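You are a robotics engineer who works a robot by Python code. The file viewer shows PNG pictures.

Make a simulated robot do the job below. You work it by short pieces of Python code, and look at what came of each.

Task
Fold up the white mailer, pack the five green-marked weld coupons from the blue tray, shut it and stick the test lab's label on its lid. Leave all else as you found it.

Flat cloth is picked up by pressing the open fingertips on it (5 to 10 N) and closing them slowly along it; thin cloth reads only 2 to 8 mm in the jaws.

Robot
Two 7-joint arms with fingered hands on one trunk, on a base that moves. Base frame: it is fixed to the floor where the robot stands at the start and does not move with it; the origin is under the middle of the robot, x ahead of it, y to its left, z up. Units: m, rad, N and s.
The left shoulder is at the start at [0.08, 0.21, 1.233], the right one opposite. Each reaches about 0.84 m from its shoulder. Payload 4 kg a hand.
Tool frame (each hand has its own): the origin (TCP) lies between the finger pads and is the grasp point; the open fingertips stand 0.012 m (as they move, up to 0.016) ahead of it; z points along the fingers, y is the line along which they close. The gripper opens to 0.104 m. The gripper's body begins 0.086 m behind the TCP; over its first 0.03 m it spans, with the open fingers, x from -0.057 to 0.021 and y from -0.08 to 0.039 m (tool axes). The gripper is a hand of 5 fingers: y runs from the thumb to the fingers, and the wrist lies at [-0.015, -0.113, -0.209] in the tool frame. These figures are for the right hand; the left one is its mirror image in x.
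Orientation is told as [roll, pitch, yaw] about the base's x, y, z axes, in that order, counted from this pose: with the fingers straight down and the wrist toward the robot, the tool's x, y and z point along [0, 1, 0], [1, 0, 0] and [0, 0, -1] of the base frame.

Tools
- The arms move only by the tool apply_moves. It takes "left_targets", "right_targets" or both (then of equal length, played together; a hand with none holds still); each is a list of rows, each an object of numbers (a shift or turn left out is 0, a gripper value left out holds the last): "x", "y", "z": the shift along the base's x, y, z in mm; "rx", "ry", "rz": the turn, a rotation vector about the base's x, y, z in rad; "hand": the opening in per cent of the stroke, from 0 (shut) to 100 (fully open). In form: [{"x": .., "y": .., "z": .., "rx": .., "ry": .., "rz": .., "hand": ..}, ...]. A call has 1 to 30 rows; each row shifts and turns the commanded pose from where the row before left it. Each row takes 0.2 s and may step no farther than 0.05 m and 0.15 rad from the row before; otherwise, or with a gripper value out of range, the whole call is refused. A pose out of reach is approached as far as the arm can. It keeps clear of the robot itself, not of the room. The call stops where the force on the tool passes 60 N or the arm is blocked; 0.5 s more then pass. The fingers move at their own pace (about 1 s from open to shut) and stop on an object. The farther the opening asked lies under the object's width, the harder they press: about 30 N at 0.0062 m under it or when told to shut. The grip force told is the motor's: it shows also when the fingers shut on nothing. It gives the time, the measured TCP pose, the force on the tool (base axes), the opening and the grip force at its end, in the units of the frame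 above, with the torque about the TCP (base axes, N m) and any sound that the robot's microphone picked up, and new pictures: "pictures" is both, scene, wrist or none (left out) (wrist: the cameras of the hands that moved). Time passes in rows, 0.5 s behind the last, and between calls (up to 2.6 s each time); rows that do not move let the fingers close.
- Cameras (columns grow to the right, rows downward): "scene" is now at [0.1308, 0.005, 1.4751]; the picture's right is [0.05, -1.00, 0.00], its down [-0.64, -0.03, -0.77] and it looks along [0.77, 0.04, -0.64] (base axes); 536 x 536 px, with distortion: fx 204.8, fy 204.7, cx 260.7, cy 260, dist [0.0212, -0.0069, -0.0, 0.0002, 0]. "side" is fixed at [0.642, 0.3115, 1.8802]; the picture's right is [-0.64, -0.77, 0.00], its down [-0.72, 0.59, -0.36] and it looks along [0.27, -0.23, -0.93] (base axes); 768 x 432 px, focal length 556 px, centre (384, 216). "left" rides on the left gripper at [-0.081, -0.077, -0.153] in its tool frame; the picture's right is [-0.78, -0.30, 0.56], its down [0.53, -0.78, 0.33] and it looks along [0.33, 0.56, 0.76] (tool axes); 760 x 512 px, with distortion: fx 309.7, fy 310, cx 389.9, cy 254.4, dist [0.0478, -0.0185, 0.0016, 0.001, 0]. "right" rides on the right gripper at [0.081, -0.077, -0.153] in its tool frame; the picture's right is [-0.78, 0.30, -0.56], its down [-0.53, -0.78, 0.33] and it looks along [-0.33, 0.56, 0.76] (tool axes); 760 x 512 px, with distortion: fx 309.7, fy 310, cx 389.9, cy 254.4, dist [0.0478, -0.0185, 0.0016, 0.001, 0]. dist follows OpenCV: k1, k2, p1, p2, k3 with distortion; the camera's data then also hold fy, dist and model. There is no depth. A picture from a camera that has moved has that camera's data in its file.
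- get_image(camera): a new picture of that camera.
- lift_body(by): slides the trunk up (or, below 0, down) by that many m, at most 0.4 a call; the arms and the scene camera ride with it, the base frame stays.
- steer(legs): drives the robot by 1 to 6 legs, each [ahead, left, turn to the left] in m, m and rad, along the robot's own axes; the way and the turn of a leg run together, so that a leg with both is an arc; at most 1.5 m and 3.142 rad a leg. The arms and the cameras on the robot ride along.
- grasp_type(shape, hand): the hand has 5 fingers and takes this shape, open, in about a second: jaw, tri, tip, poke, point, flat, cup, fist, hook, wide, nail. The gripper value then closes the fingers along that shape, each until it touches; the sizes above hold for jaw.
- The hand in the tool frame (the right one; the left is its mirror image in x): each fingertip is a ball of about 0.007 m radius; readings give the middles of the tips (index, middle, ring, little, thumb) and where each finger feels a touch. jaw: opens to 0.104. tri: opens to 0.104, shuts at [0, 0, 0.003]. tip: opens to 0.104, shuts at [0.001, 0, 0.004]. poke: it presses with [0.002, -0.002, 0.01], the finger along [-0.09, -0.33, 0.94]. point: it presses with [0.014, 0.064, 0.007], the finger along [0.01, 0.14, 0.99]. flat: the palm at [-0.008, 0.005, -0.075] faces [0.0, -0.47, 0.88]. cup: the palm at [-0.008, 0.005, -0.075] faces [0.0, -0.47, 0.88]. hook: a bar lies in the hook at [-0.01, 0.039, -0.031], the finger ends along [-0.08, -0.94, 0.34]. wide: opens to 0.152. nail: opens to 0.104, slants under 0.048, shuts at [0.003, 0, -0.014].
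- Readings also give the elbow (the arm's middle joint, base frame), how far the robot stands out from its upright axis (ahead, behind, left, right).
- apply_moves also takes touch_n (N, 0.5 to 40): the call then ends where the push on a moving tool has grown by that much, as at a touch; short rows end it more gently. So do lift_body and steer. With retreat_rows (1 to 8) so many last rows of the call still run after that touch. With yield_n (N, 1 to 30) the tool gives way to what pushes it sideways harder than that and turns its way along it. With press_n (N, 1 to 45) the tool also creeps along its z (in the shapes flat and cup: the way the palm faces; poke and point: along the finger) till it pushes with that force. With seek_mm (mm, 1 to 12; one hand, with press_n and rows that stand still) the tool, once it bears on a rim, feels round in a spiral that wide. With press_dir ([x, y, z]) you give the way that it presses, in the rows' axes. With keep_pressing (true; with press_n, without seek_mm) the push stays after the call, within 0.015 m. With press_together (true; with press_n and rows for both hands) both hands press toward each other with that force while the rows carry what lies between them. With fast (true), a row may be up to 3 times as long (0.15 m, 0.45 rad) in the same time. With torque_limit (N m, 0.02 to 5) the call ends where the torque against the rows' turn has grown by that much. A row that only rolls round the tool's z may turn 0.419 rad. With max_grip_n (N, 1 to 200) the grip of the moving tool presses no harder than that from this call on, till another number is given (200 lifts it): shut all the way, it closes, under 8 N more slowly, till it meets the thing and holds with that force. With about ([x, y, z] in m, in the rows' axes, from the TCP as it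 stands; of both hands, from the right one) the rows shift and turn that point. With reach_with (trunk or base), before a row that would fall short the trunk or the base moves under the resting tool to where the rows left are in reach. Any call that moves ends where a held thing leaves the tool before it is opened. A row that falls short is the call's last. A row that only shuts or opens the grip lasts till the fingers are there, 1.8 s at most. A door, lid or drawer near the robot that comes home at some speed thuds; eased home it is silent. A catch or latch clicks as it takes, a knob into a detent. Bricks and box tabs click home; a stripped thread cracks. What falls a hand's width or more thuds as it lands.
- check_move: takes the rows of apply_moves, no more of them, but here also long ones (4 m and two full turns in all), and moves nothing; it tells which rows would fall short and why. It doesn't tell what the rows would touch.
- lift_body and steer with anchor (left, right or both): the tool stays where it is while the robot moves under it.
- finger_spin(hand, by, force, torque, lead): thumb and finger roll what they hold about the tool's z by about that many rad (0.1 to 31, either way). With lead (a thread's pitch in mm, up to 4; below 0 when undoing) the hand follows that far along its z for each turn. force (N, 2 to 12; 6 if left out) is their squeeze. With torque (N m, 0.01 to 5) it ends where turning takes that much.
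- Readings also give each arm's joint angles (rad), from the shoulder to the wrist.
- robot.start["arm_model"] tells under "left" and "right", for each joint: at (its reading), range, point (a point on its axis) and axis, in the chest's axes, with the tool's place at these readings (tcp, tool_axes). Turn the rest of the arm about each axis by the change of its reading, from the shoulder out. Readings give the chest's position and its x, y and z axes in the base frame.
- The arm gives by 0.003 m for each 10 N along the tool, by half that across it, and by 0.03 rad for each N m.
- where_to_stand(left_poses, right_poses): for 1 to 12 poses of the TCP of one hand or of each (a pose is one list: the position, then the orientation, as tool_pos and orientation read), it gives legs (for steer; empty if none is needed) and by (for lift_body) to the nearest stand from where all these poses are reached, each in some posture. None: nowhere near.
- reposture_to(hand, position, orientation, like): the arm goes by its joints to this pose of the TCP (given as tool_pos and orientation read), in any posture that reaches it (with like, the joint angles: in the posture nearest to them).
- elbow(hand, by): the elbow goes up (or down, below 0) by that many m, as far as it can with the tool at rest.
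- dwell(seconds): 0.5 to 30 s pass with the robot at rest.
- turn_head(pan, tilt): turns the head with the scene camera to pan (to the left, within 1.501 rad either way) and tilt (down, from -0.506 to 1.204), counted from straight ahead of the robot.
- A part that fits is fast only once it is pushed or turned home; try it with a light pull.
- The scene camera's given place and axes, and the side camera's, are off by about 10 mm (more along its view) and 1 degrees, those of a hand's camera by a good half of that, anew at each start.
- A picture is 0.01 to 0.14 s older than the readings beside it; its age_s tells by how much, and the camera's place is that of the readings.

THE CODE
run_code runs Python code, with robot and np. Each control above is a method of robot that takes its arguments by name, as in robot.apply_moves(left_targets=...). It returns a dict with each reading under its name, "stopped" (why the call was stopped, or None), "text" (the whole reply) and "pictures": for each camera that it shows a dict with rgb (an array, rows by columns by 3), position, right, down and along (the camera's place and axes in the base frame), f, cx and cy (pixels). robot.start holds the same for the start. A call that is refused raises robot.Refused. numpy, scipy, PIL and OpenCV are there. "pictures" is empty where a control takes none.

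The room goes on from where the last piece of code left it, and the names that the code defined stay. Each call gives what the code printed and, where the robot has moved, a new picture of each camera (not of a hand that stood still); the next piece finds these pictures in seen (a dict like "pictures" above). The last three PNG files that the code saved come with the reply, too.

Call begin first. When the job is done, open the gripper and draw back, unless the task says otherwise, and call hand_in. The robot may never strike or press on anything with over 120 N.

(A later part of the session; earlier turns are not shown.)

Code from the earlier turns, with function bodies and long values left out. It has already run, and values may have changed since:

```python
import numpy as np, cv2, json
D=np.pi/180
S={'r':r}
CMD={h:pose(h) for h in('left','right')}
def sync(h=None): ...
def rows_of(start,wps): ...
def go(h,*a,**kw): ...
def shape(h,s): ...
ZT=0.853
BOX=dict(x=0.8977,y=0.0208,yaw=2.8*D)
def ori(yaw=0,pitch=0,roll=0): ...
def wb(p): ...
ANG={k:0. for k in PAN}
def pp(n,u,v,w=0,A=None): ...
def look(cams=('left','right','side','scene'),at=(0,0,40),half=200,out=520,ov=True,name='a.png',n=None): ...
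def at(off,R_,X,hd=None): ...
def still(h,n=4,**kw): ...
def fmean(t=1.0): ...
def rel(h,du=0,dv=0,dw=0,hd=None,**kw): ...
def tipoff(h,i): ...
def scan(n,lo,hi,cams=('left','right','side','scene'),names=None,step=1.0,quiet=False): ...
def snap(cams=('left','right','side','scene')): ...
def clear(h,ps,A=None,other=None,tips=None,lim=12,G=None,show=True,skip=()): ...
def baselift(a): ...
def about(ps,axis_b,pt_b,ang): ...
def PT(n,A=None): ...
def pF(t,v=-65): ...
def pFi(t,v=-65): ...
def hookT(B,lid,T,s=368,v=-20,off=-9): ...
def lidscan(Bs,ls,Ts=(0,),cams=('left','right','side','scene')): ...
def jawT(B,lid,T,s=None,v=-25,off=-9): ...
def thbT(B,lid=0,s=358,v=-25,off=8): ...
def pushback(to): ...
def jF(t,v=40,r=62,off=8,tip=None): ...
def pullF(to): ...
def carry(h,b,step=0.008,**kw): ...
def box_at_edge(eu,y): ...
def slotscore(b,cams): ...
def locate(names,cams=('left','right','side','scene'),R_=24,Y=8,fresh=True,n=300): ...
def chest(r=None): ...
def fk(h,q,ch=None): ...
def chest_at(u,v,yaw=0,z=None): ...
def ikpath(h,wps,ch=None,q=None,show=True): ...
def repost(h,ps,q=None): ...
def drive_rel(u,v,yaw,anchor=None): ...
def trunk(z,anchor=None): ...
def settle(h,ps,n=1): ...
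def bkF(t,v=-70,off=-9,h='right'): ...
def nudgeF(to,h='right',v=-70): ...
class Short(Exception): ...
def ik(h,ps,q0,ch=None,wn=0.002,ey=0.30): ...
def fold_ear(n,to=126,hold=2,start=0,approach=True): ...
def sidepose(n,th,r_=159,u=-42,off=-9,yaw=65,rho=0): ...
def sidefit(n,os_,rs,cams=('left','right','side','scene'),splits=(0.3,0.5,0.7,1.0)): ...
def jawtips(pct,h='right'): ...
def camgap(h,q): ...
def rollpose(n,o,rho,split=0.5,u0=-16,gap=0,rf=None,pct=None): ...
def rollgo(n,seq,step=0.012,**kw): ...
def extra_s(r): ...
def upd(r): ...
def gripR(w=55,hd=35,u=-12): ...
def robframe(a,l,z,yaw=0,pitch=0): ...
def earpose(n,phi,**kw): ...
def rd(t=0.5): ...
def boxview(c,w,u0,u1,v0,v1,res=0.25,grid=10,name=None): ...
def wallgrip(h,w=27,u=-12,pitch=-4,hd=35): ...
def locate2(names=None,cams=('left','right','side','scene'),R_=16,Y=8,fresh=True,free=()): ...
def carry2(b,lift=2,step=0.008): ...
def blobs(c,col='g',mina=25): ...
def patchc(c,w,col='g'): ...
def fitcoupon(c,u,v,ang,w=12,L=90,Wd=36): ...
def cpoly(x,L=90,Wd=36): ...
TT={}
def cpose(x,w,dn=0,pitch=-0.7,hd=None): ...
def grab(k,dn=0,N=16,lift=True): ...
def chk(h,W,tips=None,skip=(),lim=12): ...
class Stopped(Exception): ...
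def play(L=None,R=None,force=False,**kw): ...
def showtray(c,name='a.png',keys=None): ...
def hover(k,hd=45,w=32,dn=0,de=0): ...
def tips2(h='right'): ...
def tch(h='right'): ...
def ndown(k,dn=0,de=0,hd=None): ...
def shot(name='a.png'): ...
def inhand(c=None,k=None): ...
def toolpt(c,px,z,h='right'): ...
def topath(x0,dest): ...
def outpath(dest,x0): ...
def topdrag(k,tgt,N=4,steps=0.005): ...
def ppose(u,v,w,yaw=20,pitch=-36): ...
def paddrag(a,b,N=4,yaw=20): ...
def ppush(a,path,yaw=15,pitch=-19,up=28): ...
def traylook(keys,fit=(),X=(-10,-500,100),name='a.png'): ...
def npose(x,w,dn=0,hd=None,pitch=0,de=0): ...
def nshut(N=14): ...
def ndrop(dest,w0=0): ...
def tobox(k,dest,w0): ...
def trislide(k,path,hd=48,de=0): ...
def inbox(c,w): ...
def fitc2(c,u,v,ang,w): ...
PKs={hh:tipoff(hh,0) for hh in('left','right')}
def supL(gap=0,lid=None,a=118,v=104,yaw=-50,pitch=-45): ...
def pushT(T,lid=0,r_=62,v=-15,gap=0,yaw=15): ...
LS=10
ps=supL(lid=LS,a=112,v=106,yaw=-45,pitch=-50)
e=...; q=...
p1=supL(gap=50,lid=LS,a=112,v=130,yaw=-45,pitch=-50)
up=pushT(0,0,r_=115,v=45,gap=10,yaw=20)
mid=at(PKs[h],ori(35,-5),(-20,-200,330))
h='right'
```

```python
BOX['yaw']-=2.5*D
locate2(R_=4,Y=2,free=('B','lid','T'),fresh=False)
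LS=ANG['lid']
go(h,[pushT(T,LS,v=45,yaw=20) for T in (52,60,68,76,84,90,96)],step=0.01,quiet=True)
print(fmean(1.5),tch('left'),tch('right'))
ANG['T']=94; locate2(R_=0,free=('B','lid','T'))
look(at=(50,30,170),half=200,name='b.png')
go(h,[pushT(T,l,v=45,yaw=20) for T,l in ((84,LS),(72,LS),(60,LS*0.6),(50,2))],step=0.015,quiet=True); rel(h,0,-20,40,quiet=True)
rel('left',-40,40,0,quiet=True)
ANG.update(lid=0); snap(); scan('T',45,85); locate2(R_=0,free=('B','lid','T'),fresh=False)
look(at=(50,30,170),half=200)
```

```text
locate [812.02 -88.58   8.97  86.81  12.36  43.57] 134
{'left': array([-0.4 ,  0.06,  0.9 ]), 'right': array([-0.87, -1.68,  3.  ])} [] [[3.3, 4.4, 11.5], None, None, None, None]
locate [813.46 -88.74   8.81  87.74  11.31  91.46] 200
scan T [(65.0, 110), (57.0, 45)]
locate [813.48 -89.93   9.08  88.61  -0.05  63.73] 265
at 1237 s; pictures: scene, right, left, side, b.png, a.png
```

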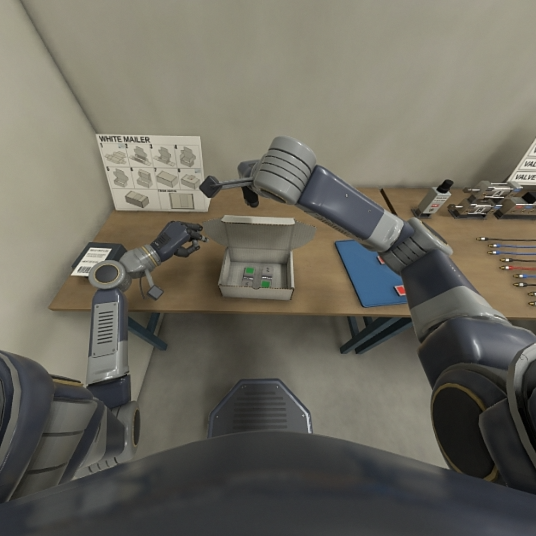

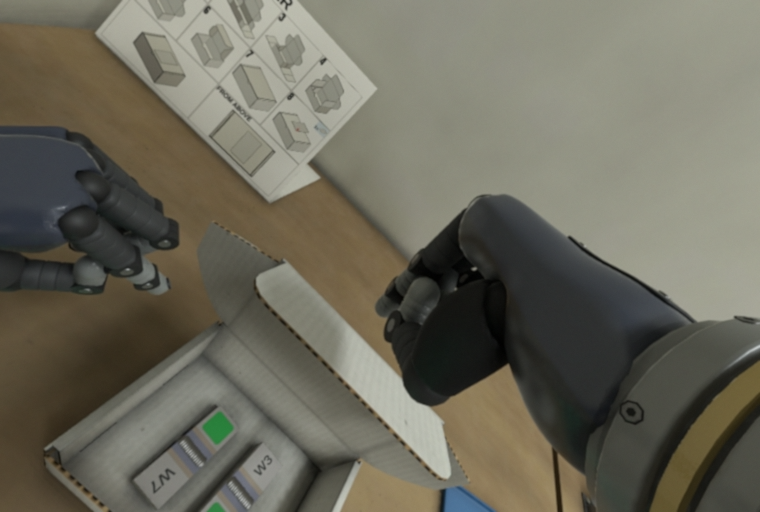

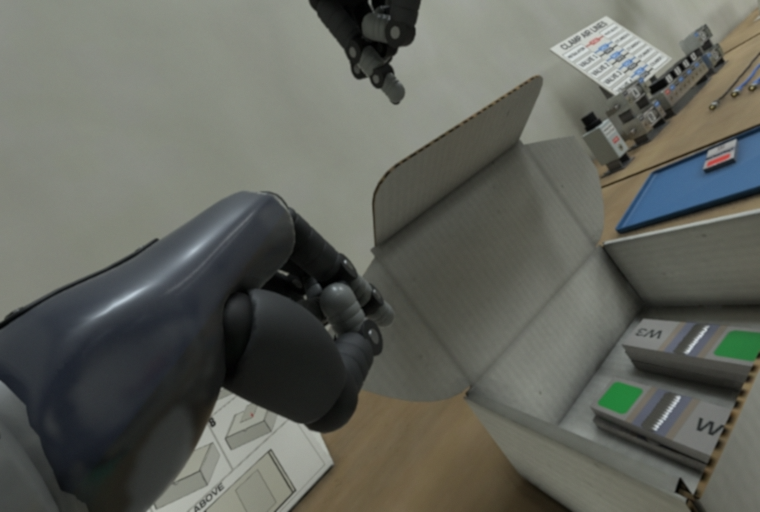

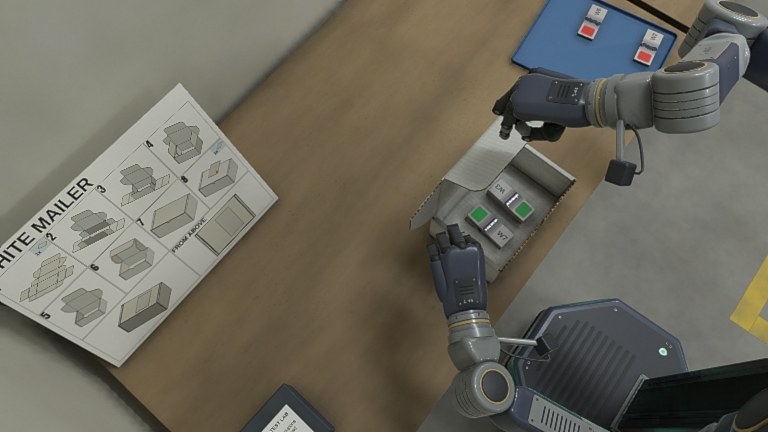

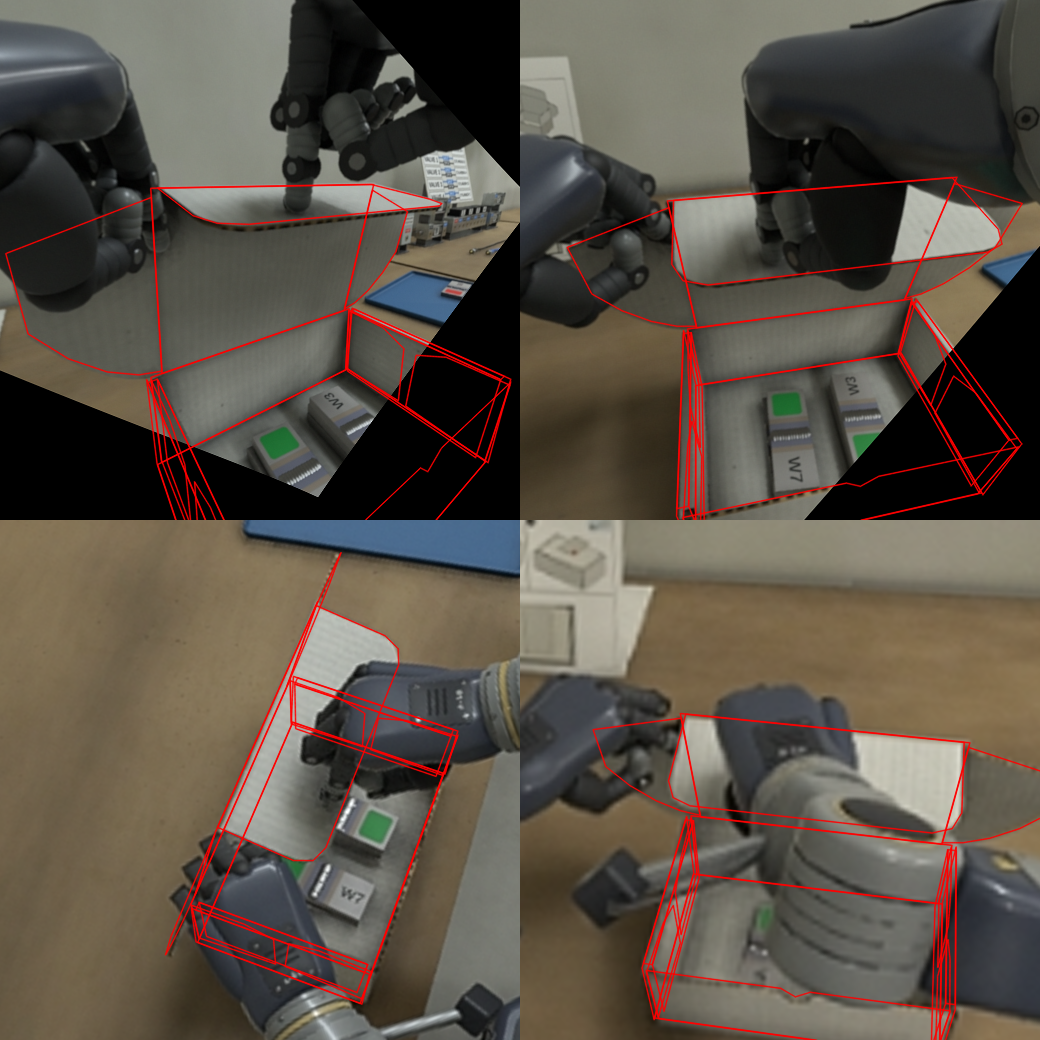

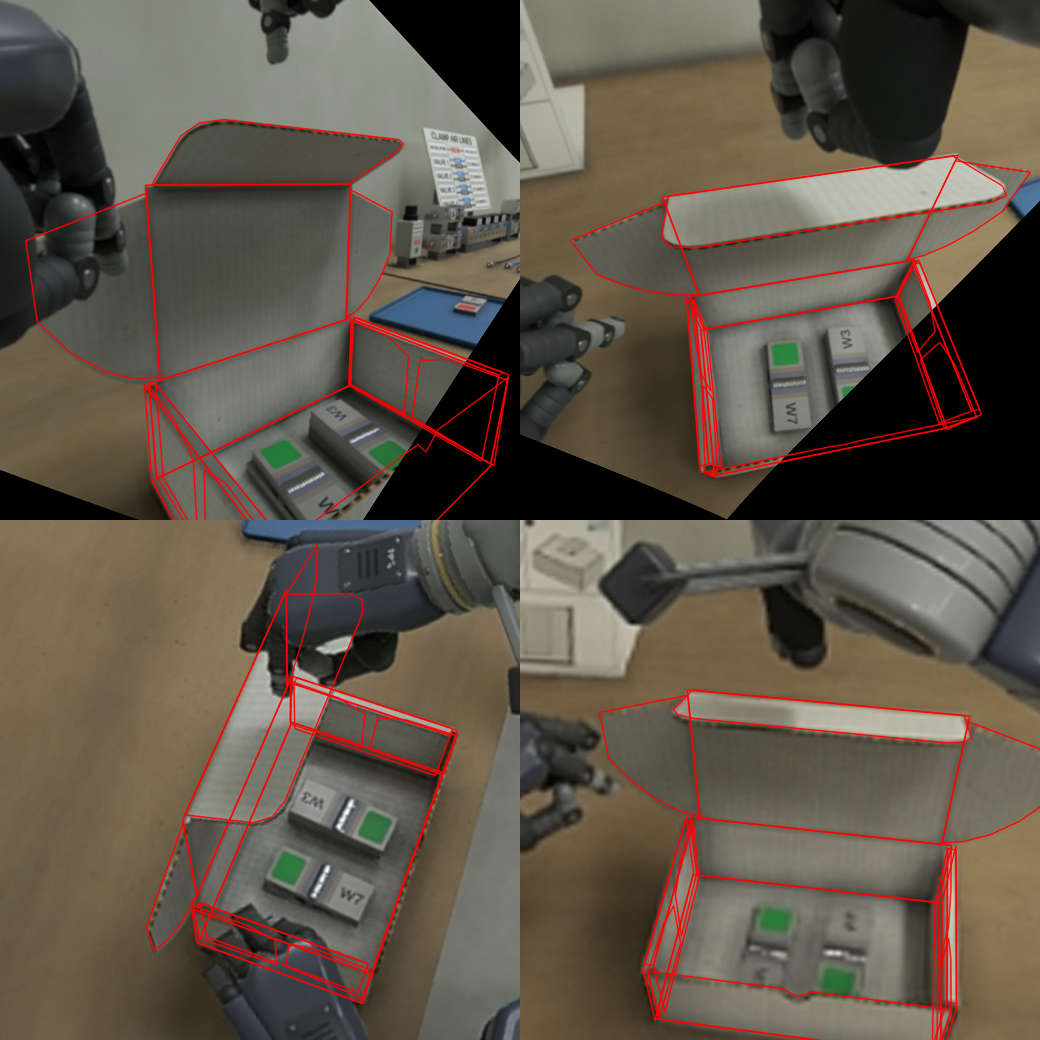

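```python
def fgrip(h,v,w=55,pitch=-5,yaw=0,hd=25): return at((0,0,4),ori(yaw,pitch),(-76.5,v,w),hd)
def wingpose(n,phi,off=-8.5,a=66,r_=56,lid=None,dr=0,pitch=-45,yaw=None,L0=0):
    s=1 if n=='L' else -1; hand='left' if s>0 else 'right'
    if lid is None: lid=L0+22*min(phi/25,1)*np.cos(phi*D)
    if yaw is None: yaw=np.interp(phi,[0,40,90,110],[95,88,75,72])
    A={'w'+n:phi,'lid':lid}
    return at(PKs[hand],ori(-s*yaw,pitch),pp('w'+n,156.5+a,s*(105+r_+dr),off,A)),A
X,Y,T=S['r']['robot x, y, heading']; print(np.round(wb([X,Y,ZT])),(T-BOX['yaw'])/D)
for v in (50,30,10):
  for pitch in (-5,-20):
    g=fgrip('right',v,pitch=pitch); q,e=ik('right',g,np.array([0.39,0.67,-1.12,2.04,0.01,-1.4,0.68])); print(v,pitch,np.round(q,2),round(e,4),camgap('right',q),robot.check_move(right_targets=rows_of(CMD['right'],[fgrip('right',v,w=200,pitch=pitch)[:2],g[:2]]))['text'][:150].split('\n')[0])
g=fgrip('right',40)
q=np.array(S['r']['left_joint angles'])
for phi in (0,15,30,50,70,90,100):
    ps,A=wingpose('L',phi); q,e=ik('left',ps,q); print(phi,np.round(wb(ps[0])),np.round(q,2),round(e,4),camgap('left',q),end=' '); clear('left',ps,A,other=g+(None,),lim=15)
    clear('right',g,A,tips=TT[34]*[1,0.4,1],lim=10,skip=('idxT','midT','thbT'))
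```

```text
[-489.  -41.    0.] 4.330325750942797
50 -5 [ 0.05  0.83 -1.54  1.65  0.1  -1.67  1.57] 0.0001 117 every row is in reach
50 -20 [ 0.04  0.6  -1.55  1.65 -0.4  -1.67  1.54] 0.0001 117 every row is in reach
30 -5 [ 0.14  0.81 -1.58  1.71  0.08 -1.67  1.55] 0.0001 117 every row is in reach
30 -20 [ 0.16  0.59 -1.64  1.72 -0.41 -1.66  1.53] 0.0001 117 every row is in reach
10 -5 [ 0.24  0.75 -1.6   1.77  0.02 -1.66  1.49] 0.0 117 every row is in reach
10 -20 [ 0.29  0.58 -1.73  1.77 -0.43 -1.64  1.52] 0.0 117 every row is in reach
0 [ 89. 163. 149.] [ 0.33  1.22 -1.09  0.05  2.35 -1.89 -1.99] 0.0226 56 L clear: idx-wL:-5 idxT-wL:0 mid-wL:9 thbT-wL:9
R clear: idx-F:7
15 [ 60. 163. 146.] [ 0.45  1.18 -1.37  0.23  2.61 -1.83 -1.96] 0.0017 59 L clear: idxT-wL:-1 idx-wL:1
R clear: idx-F:7
30 [ 39. 160. 140.] [ 0.55  0.98 -0.77  0.53  2.01 -1.79 -1.79] 0.0001 52 L clear: idxT-wL:-1 idx-wL:3
R clear: idx-F:7
50 [ 28. 150. 139.] [ 0.55  0.81 -0.48  0.77  1.76 -1.78 -1.65] 0.0001 48 L clear: idxT-wL:-1 idx-wL:3 mid-wL:15
R clear: idx-F:7
70 [ 22. 135. 143.] [ 0.49  0.67 -0.28  0.98  1.61 -1.74 -1.54] 0.0 50 L clear: idxT-wL:-1 idx-wL:3 mid-wL:7
R clear: idx-F:7
90 [ 24. 116. 150.] [ 0.54  0.59 -0.38  1.13  1.64 -1.6  -1.46] 0.0 65 L clear: idxT-wL:-1 mid-wL:2 idx-wL:3 ring-wL:14
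R clear: idx-F:7
100 [ 28. 106. 154.] [ 0.55  0.58 -0.42  1.17  1.65 -1.54 -1.43] 0.0 70 L clear: idxT-wL:-1 mid-wL:1 idx-wL:3 ring-wL:11
R clear: idx-F:7
at 1237 s; pictures: scene, side
```

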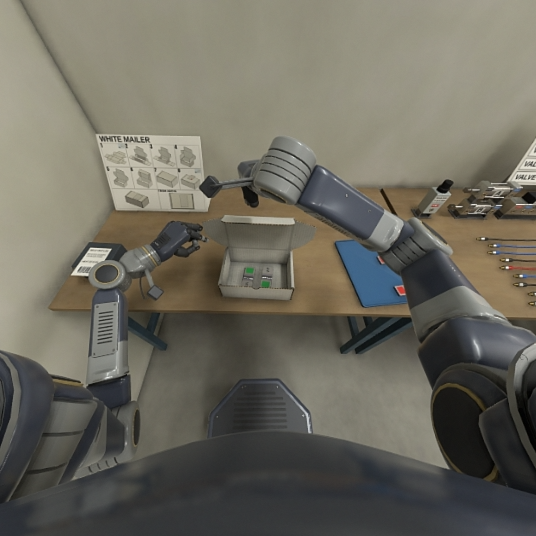

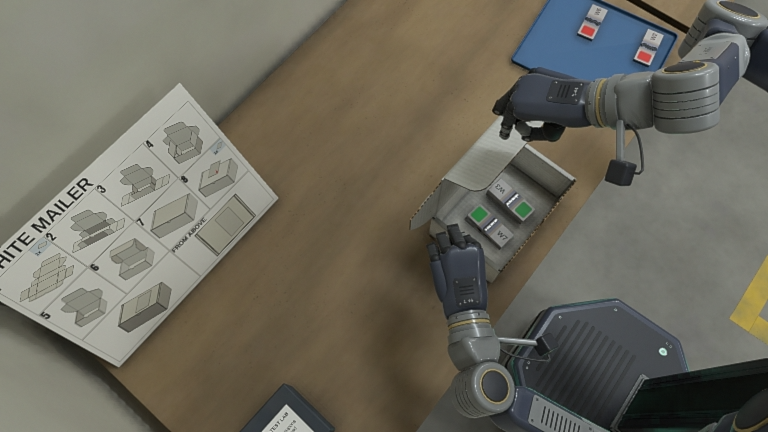

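```python
def wingpose(n,phi,off=-8.5,a=68,r_=56,lid=None,dr=0,roll=65,yaw=None,L0=0):
    s=1 if n=='L' else -1; hand='left' if s>0 else 'right'
    if lid is None: lid=L0+20*min(phi/25,1)*np.cos(phi*D)
    if yaw is None: yaw=np.interp(phi,[0,45,100],[0,15,25])
    A={'w'+n:phi,'lid':lid}
    return at(PKs[hand],ori(s*yaw,0,-s*roll),pp('w'+n,156.5+a,s*(105+r_+dr),off,A)),A
for ub,vb in((-489,-41),(-450,10)):
  ch=chest_at(ub,vb,0); print(ub,vb)
  g=fgrip('right',40); q,e=ik('right',g,np.array([0.14,0.81,-1.58,1.71,0.08,-1.67,1.55]),ch); print(' R',np.round(q,2),round(e,4))
  for roll in (65,):
    q=np.array(S['r']['left_joint angles'])
    for phi in (0,15,30,50,70,90,100):
        ps,A=wingpose('L',phi,roll=roll); q,e=ik('left',ps,q,ch); print(phi,np.round(wb(ps[0])),np.round(q,2),round(e,4),camgap('left',q),end=' '); clear('left',ps,A,other=g+(None,),lim=15)
```

```text
-489 -41
 R [ 0.01  0.83 -1.52  1.63  0.1  -1.63  1.52] 0.0001
0 [ 86. 164. 149.] [ 0.62  0.55 -0.26  1.19  1.31 -1.33 -0.02] 0.0 117 L clear: idxT-wL:-1 idx-wL:3 thbT-wL:12
15 [ 57. 164. 147.] [ 0.82  0.42 -0.46  1.39  1.31 -1.25  0.07] 0.0 117 L clear: idxT-wL:-1 idx-wL:6
30 [ 37. 161. 140.] [ 1.1   0.32 -0.76  1.54  1.3  -1.14  0.14] 0.0 117 L clear: idxT-wL:-1 idx-wL:8
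50 [ 25. 150. 140.] [ 1.47  0.29 -1.21  1.68  1.26 -0.98  0.25] 0.0 117 L clear: idxT-wL:-1 idx-wL:9
70 [ 19. 135. 144.] [ 1.63  0.2  -1.37  1.77  1.12 -0.95  0.33] 0.0004 117 L clear: idxT-wL:-1 idx-wL:10
90 [ 20. 116. 150.] [ 0.21  0.    0.1   1.84  0.92 -0.99  0.34] 0.0 117 L clear: idxT-wL:-1 idx-wL:11
100 [ 24. 106. 153.] [-0.22 -0.02  0.48  1.87  0.86 -0.93  0.42] 0.0001 117 L clear: idxT-wL:-1 idx-wL:11
-450 10
 R [ 0.26  0.67 -1.66  1.87 -0.06 -1.7   1.45] 0.0
0 [ 86. 164. 149.] [ 0.82  0.4  -0.6   1.45  1.33 -1.21  0.11] 0.0 117 L clear: idxT-wL:-1 idx-wL:3 thbT-wL:12
15 [ 57. 164. 147.] [ 1.17  0.31 -0.94  1.62  1.31 -1.12  0.18] 0.0 117 L clear: idxT-wL:-1 idx-wL:6
30 [ 37. 161. 140.] [ 1.62  0.27 -1.42  1.74  1.27 -1.    0.24] 0.0001 117 L clear: idxT-wL:-1 idx-wL:8
50 [ 25. 150. 140.] [-1.17 -0.33  1.27  1.86  1.18 -0.81  0.38] 0.0 117 L clear: idxT-wL:-1 idx-wL:9
70 [ 19. 135. 144.] [-1.02 -0.34  1.04  1.94  1.03 -0.71  0.53] 0.0 117 L clear: idxT-wL:-1 idx-wL:10
90 [ 20. 116. 150.] [-0.99 -0.34  0.91  1.99  0.78 -0.63  0.76] 0.0 117 L clear: idxT-wL:-1 idx-wL:11
100 [ 24. 106. 153.] [-1.01 -0.32  0.87  2.01  0.63 -0.61  0.91] 0.0 117 L clear: idxT-wL:-1 idx-wL:11
at 1237 s; pictures: none, as the robot has not moved
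```

```python
def wingpose(n,phi,off=-8.5,a=68,r_=56,lid=None,dr=0,roll=65,yaw=None,L0=0):
    s=1 if n=='L' else -1; hand='left' if s>0 else 'right'
    if lid is None: lid=L0+20*min(phi/25,1)*np.cos(phi*D)
    if yaw is None: yaw=np.interp(phi,[0,45,100],[-12,-5,3])
    A={'w'+n:phi,'lid':lid}
    return at(PKs[hand],ori(s*yaw,0,-s*roll),pp('w'+n,156.5+a,s*(105+r_+dr),off,A)),A
def hold_front(h,v):
    go(h,fgrip(h,v,w=110),quiet=True); settle(h,fgrip(h,v,w=100)); go(h,fgrip(h,v),step=0.015,quiet=True); print(fmean(0.5)[h],tch(h))
    rel(h,0,0,0,hd=0,max_grip_n=22,quiet=True); still(h,3,quiet=True); print(fmean(0.5)[h],S['r'][h+'_width'],S['r'][h+'_grasp_force'],tch(h),S['r'][h+'_joint angles'])
sync(); W=[at(PKs['left'],ori(-30,-20,-35),(-10,240,190)),wingpose('L',0,off=-18,dr=60)[0]]; chk('left',W)
go('left',W,quiet=True)
h='right'; W=[at((0,0,0),ori(10,-10),(-70,25,290)),at((0,0,0),ori(0,-5),(-95,35,200))]; chk(h,W); go(h,W,quiet=True)
shape(h,'tri'); sync(h); rel(h,0,0,0,hd=25,quiet=True); still(h,3,quiet=True)
hold_front(h,40)
locate2(R_=0,free=('B','lid','T'))
settle('left',wingpose('L',0,off=-18,dr=50)[0]); go('left',wingpose('L',0,off=-16)[0],step=0.015,quiet=True)
look(at=(40,60,130),half=190)
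```

```text
q end [ 0.42  0.91  0.15  0.59  1.1  -1.63 -0.37]
q end [ 0.01  1.57 -1.67  1.91  0.86 -1.76  1.94]
[ 0.18 -0.13  0.1 ] []
[-1.67  1.58  0.9 ] 0.0 22.1 [[7.6, -0.6, 2.3], [-8.2, 0.7, 3.2], None, None, [-1.0, -2.3, 3.3]] [0.03, 1.178, -1.868, 1.695, 0.429, -1.585, 1.93]
locate [813.99 -91.27   9.64  89.    -0.29  63.85] 266
at 1256 s; pictures: scene, right, left, side, a.png
```

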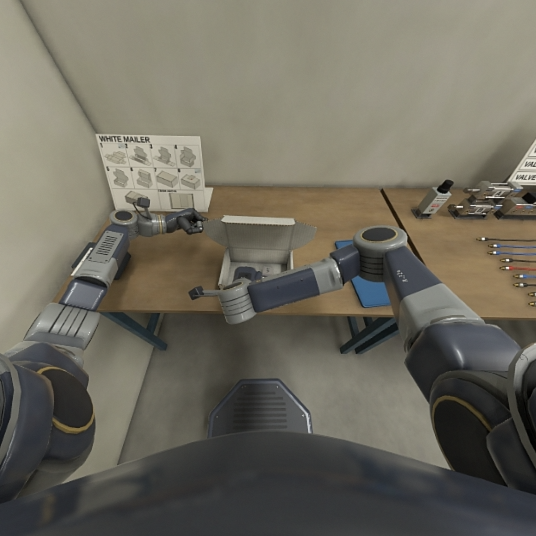

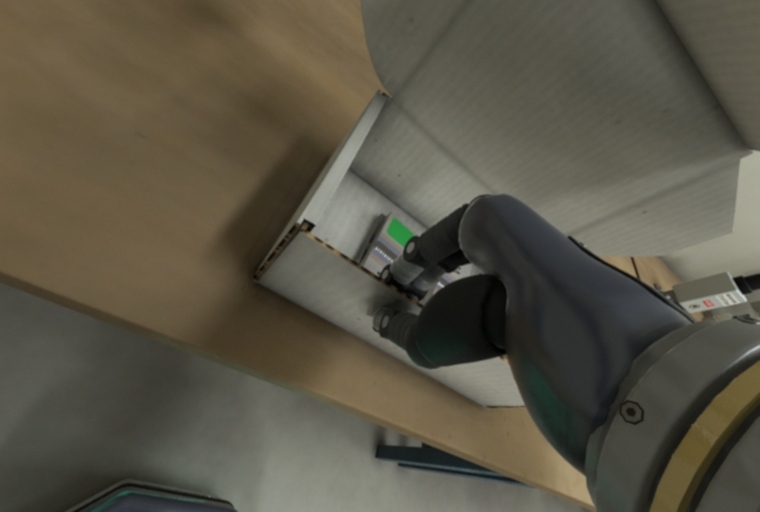

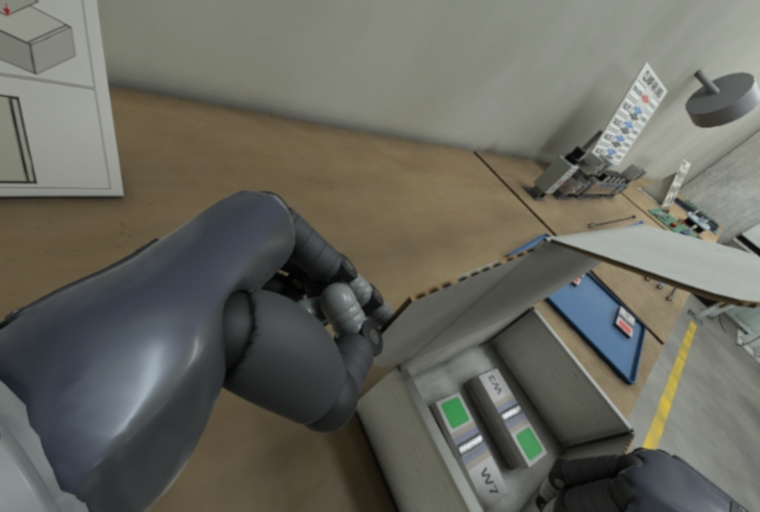

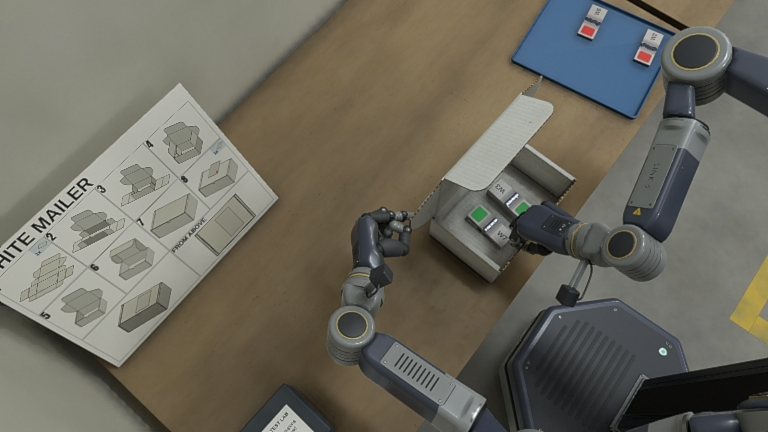

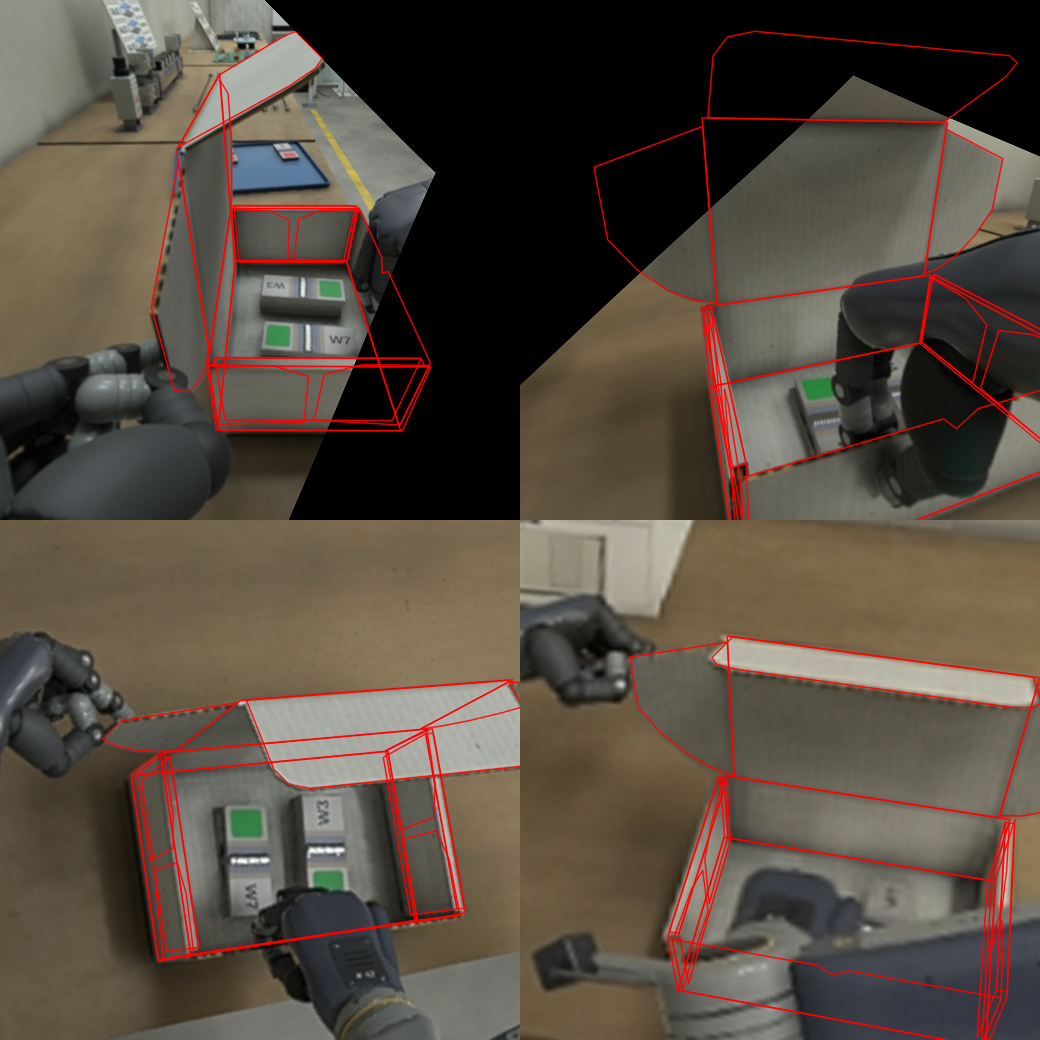

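```python
h='left'
go(h,[wingpose('L',p)[0] for p in (0,5,10,17,25,33,42,50)],step=0.01,quiet=True)
print(fmean(0.6),tch(h)); ANG.update(wingpose('L',50)[1])
locate2(R_=0,free=('B','lid','wL'))
look(at=(40,60,130),half=190)
```

```text
{'left': array([ 2.5,  1. , -0.2]), 'right': array([-2.09, -0.96, -0.1 ])} [[-3.6, -2.5, 7.0], None, None, None, None]
locate [813.47 -90.66   9.3   89.35  12.68  51.31] 242
at 1259 s; pictures: scene, left, side, a.png
```

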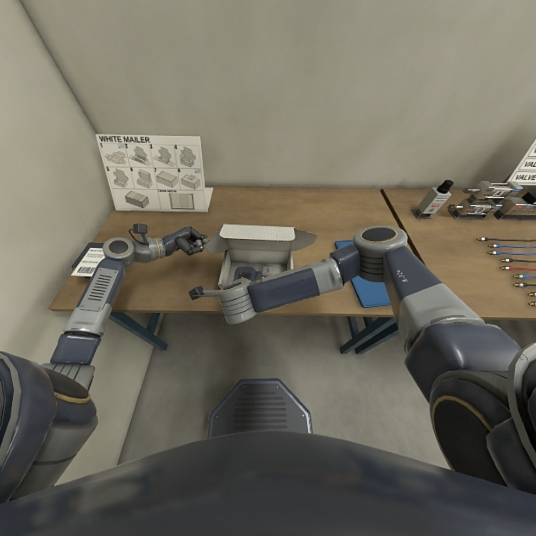

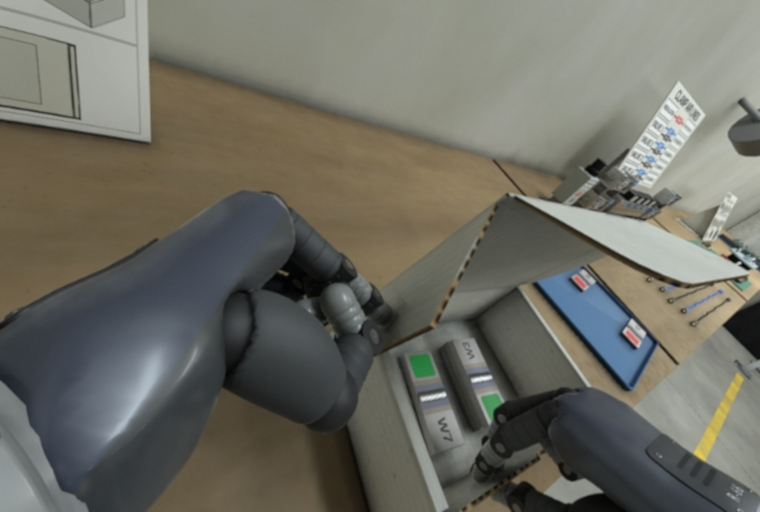

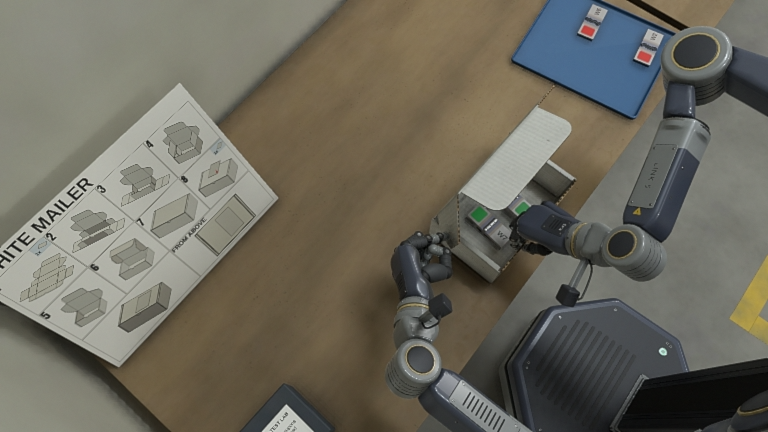

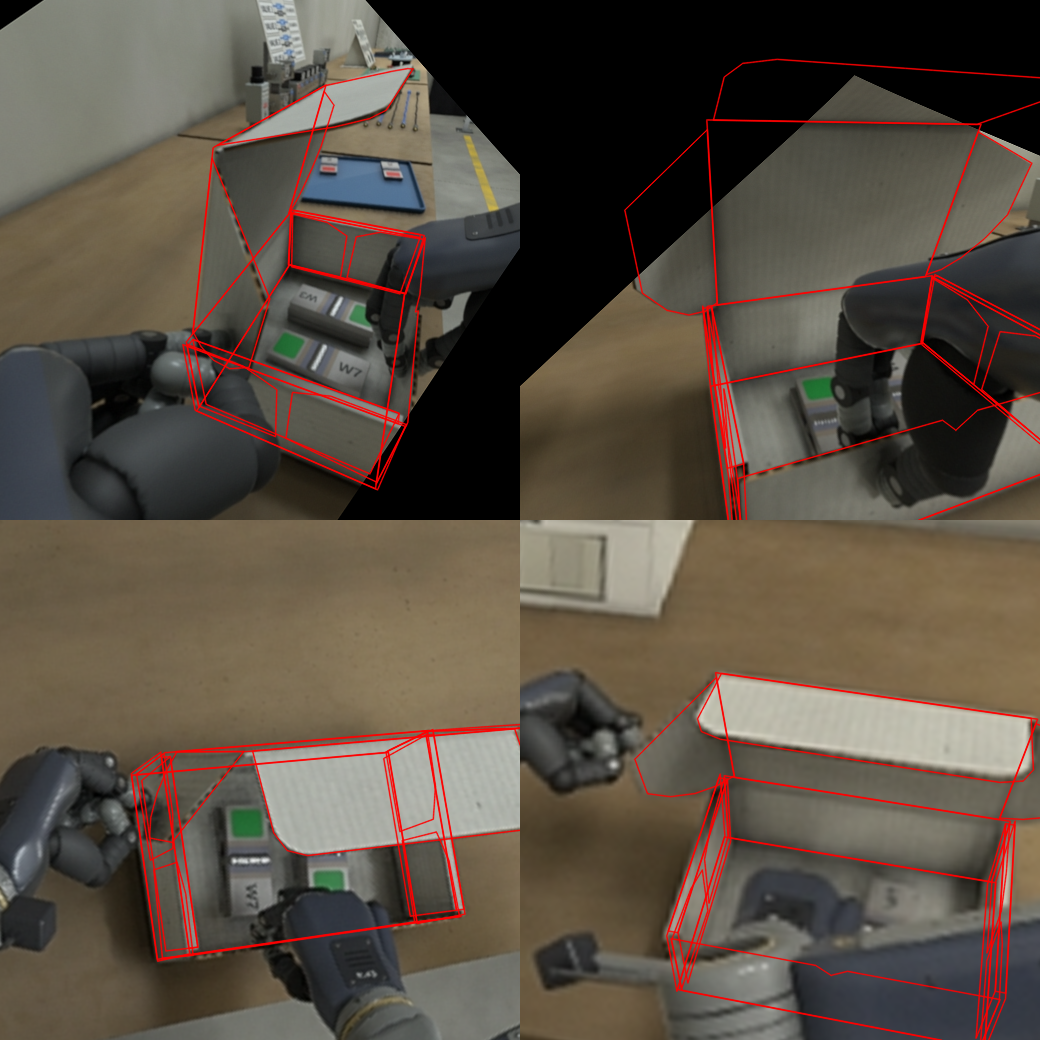

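```python
go(h,[wingpose('L',p,L0=2)[0] for p in (58,66,74,82,88,94)],step=0.01,quiet=True)
print(fmean(1.0),tch(h)); ANG.update(wingpose('L',94,L0=2)[1])
locate2(R_=0,free=('B','lid','wL'))
look(at=(40,60,130),half=190,name='b.png')
go(h,[wingpose('L',p,lid=0)[0] for p in (80,65,50)],step=0.015,quiet=True); rel(h,-10,60,10,quiet=True)
ANG.update(lid=0); snap(); scan('wL',50,80); locate2(R_=0,free=('B','lid','wL'),fresh=False)
look(at=(40,60,130),half=190)
```

```text
{'left': array([-0.45,  0.99,  0.9 ]), 'right': array([-0.23, -0.17, -0.6 ])} [[-5.5, 3.0, 9.5], None, None, None, None]
locate [812.98 -89.65   9.48  90.64   0.92  93.81] 211
scan wL [(66.0, 60)]
locate [812.88 -89.     9.47  90.75   0.57  66.  ] 260
at 1264 s; pictures: scene, left, side, b.png, a.png
```

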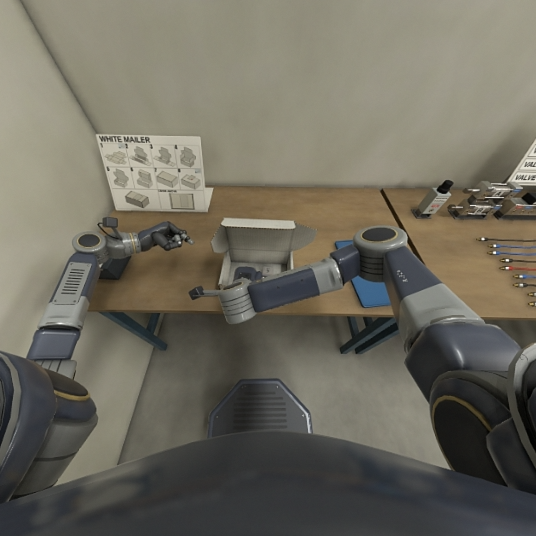

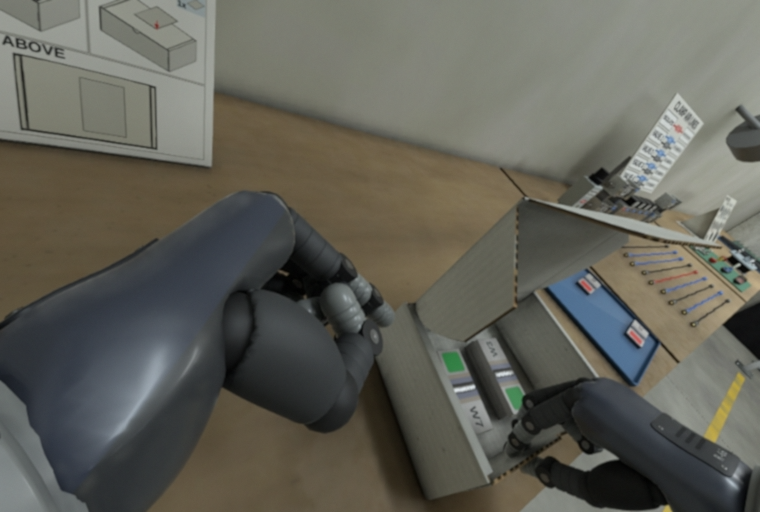

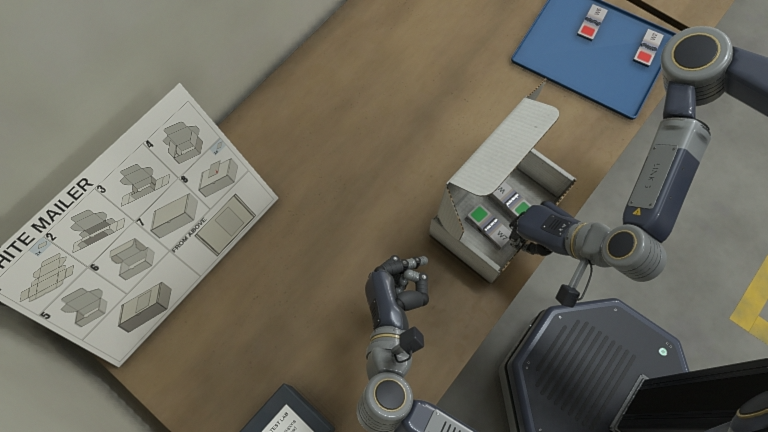

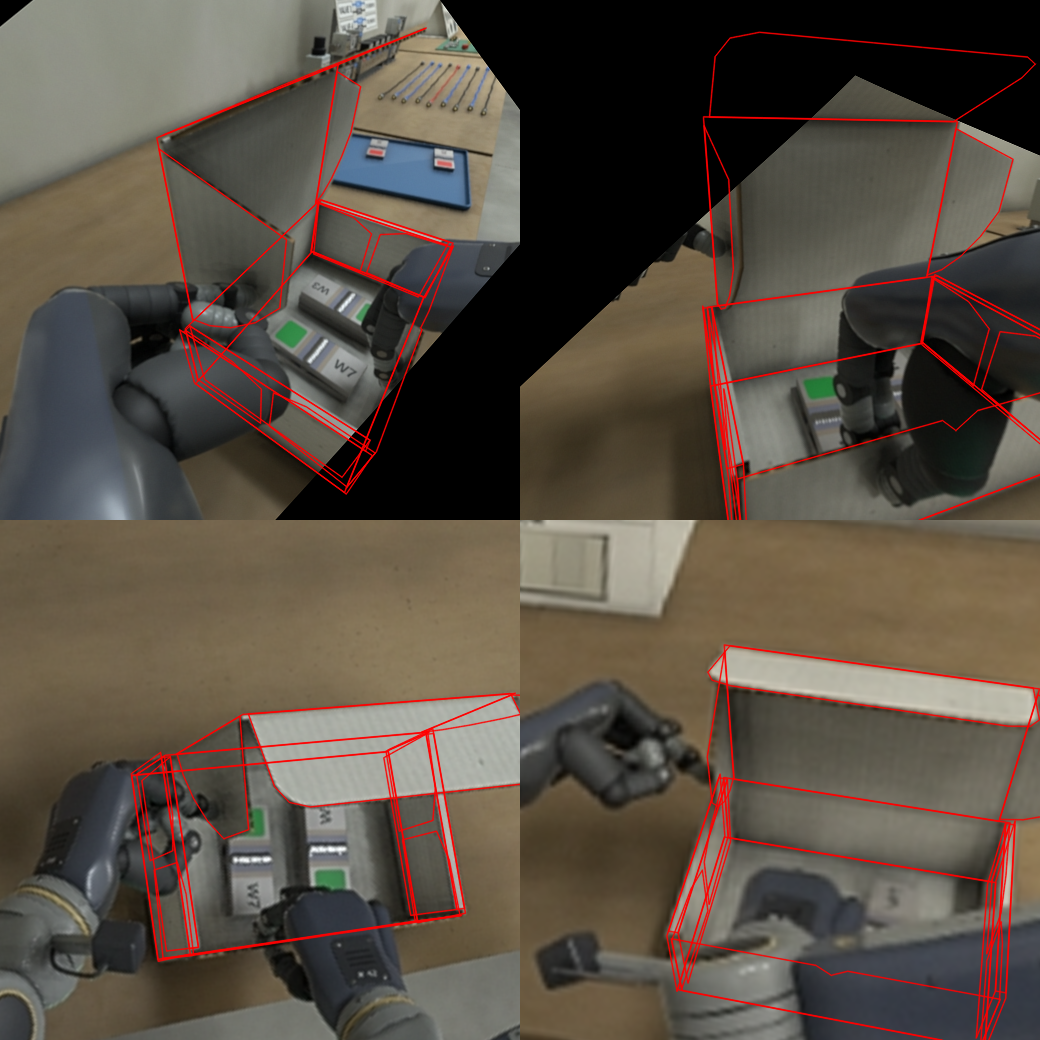

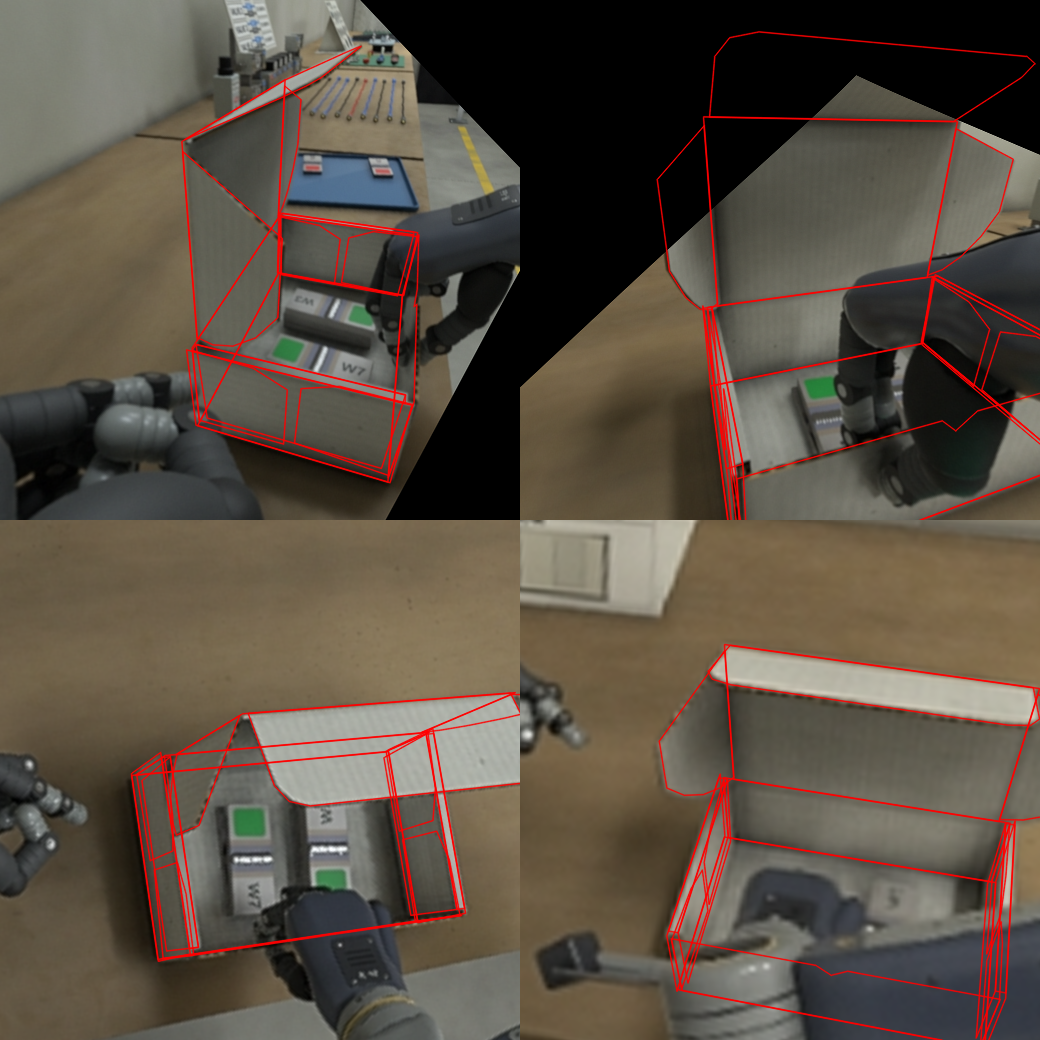

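```python
h='right'; rel(h,0,0,0,hd=25,quiet=True); still(h,3,quiet=True); rel(h,0,0,55,quiet=True)
W=[at((0,0,0),ori(15,-10),(-95,-100,160)),at((0,0,0),ori(20,-20,25),(-60,-260,190))]; chk(h,W); go(h,W,quiet=True)
shape(h,'poke'); sync(h); still(h,2,quiet=True); PKs[h]=tipoff(h,0); print(PKs,S['r']['right_joint angles'])
W=[wingpose('R',0,off=-18,dr=70)[0]]; chk(h,W); go(h,W,quiet=True); print(S['r']['right_joint angles'])
h='left'; W=[at((0,0,0),ori(-20,-15,-30),(-70,220,190)),at((0,0,0),ori(-15,-10),(-100,100,170))]; chk(h,W); go(h,W,quiet=True)
shape(h,'tri'); sync(h); rel(h,0,0,0,hd=25,quiet=True); still(h,3,quiet=True); print(S['r']['left_joint angles'])
chk(h,[fgrip(h,-40,w=110),fgrip(h,-40)],skip=('idxT','midT','thbT'))
hold_front(h,-40)
locate2(R_=0,free=('B','lid','T'))
settle('right',wingpose('R',0,off=-18,dr=50,L0=ANG['lid'])[0]); go('right',wingpose('R',0,off=-16,L0=ANG['lid'])[0],step=0.015,quiet=True)
look(at=(40,-60,130),half=190)
```

```text
q end [-1.46 -0.39  2.04  2.01  1.29 -1.46 -0.35]
{'left': array([-2.4,  0.9,  2.2]), 'right': array([ 3.8, -0.6,  2.7])} [1.599, 1.773, -2.149, 2.021, 0.271, 0.276, 1.555]
q end [ 0.91  1.5  -2.33  1.01  0.44  0.94  2.28]
[0.955, 1.471, -2.253, 1.031, 0.328, 0.92, 2.323]
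q end [ 1.15  0.3  -1.44  2.34  0.23 -1.53  0.18]
[1.201, 0.628, -1.625, 2.346, 0.347, -1.435, 0.49]
q end [ 0.33  0.66 -1.59  1.82 -0.04 -1.56  1.27]
[-0.1  -0.59  0.1 ] []
[ 0.84 -3.49 -0.1 ] 0.0001 22.3 [[-4.9, 1.5, 3.5], [10.1, 1.2, 3.7], None, None, [1.8, -2.2, 3.6]] [0.311, 0.468, -1.435, 1.836, -0.19, -1.552, 1.091]
locate [812.22 -90.08   9.34  90.85   0.56  63.21] 311
at 1291 s; pictures: scene, right, left, side, a.png
```

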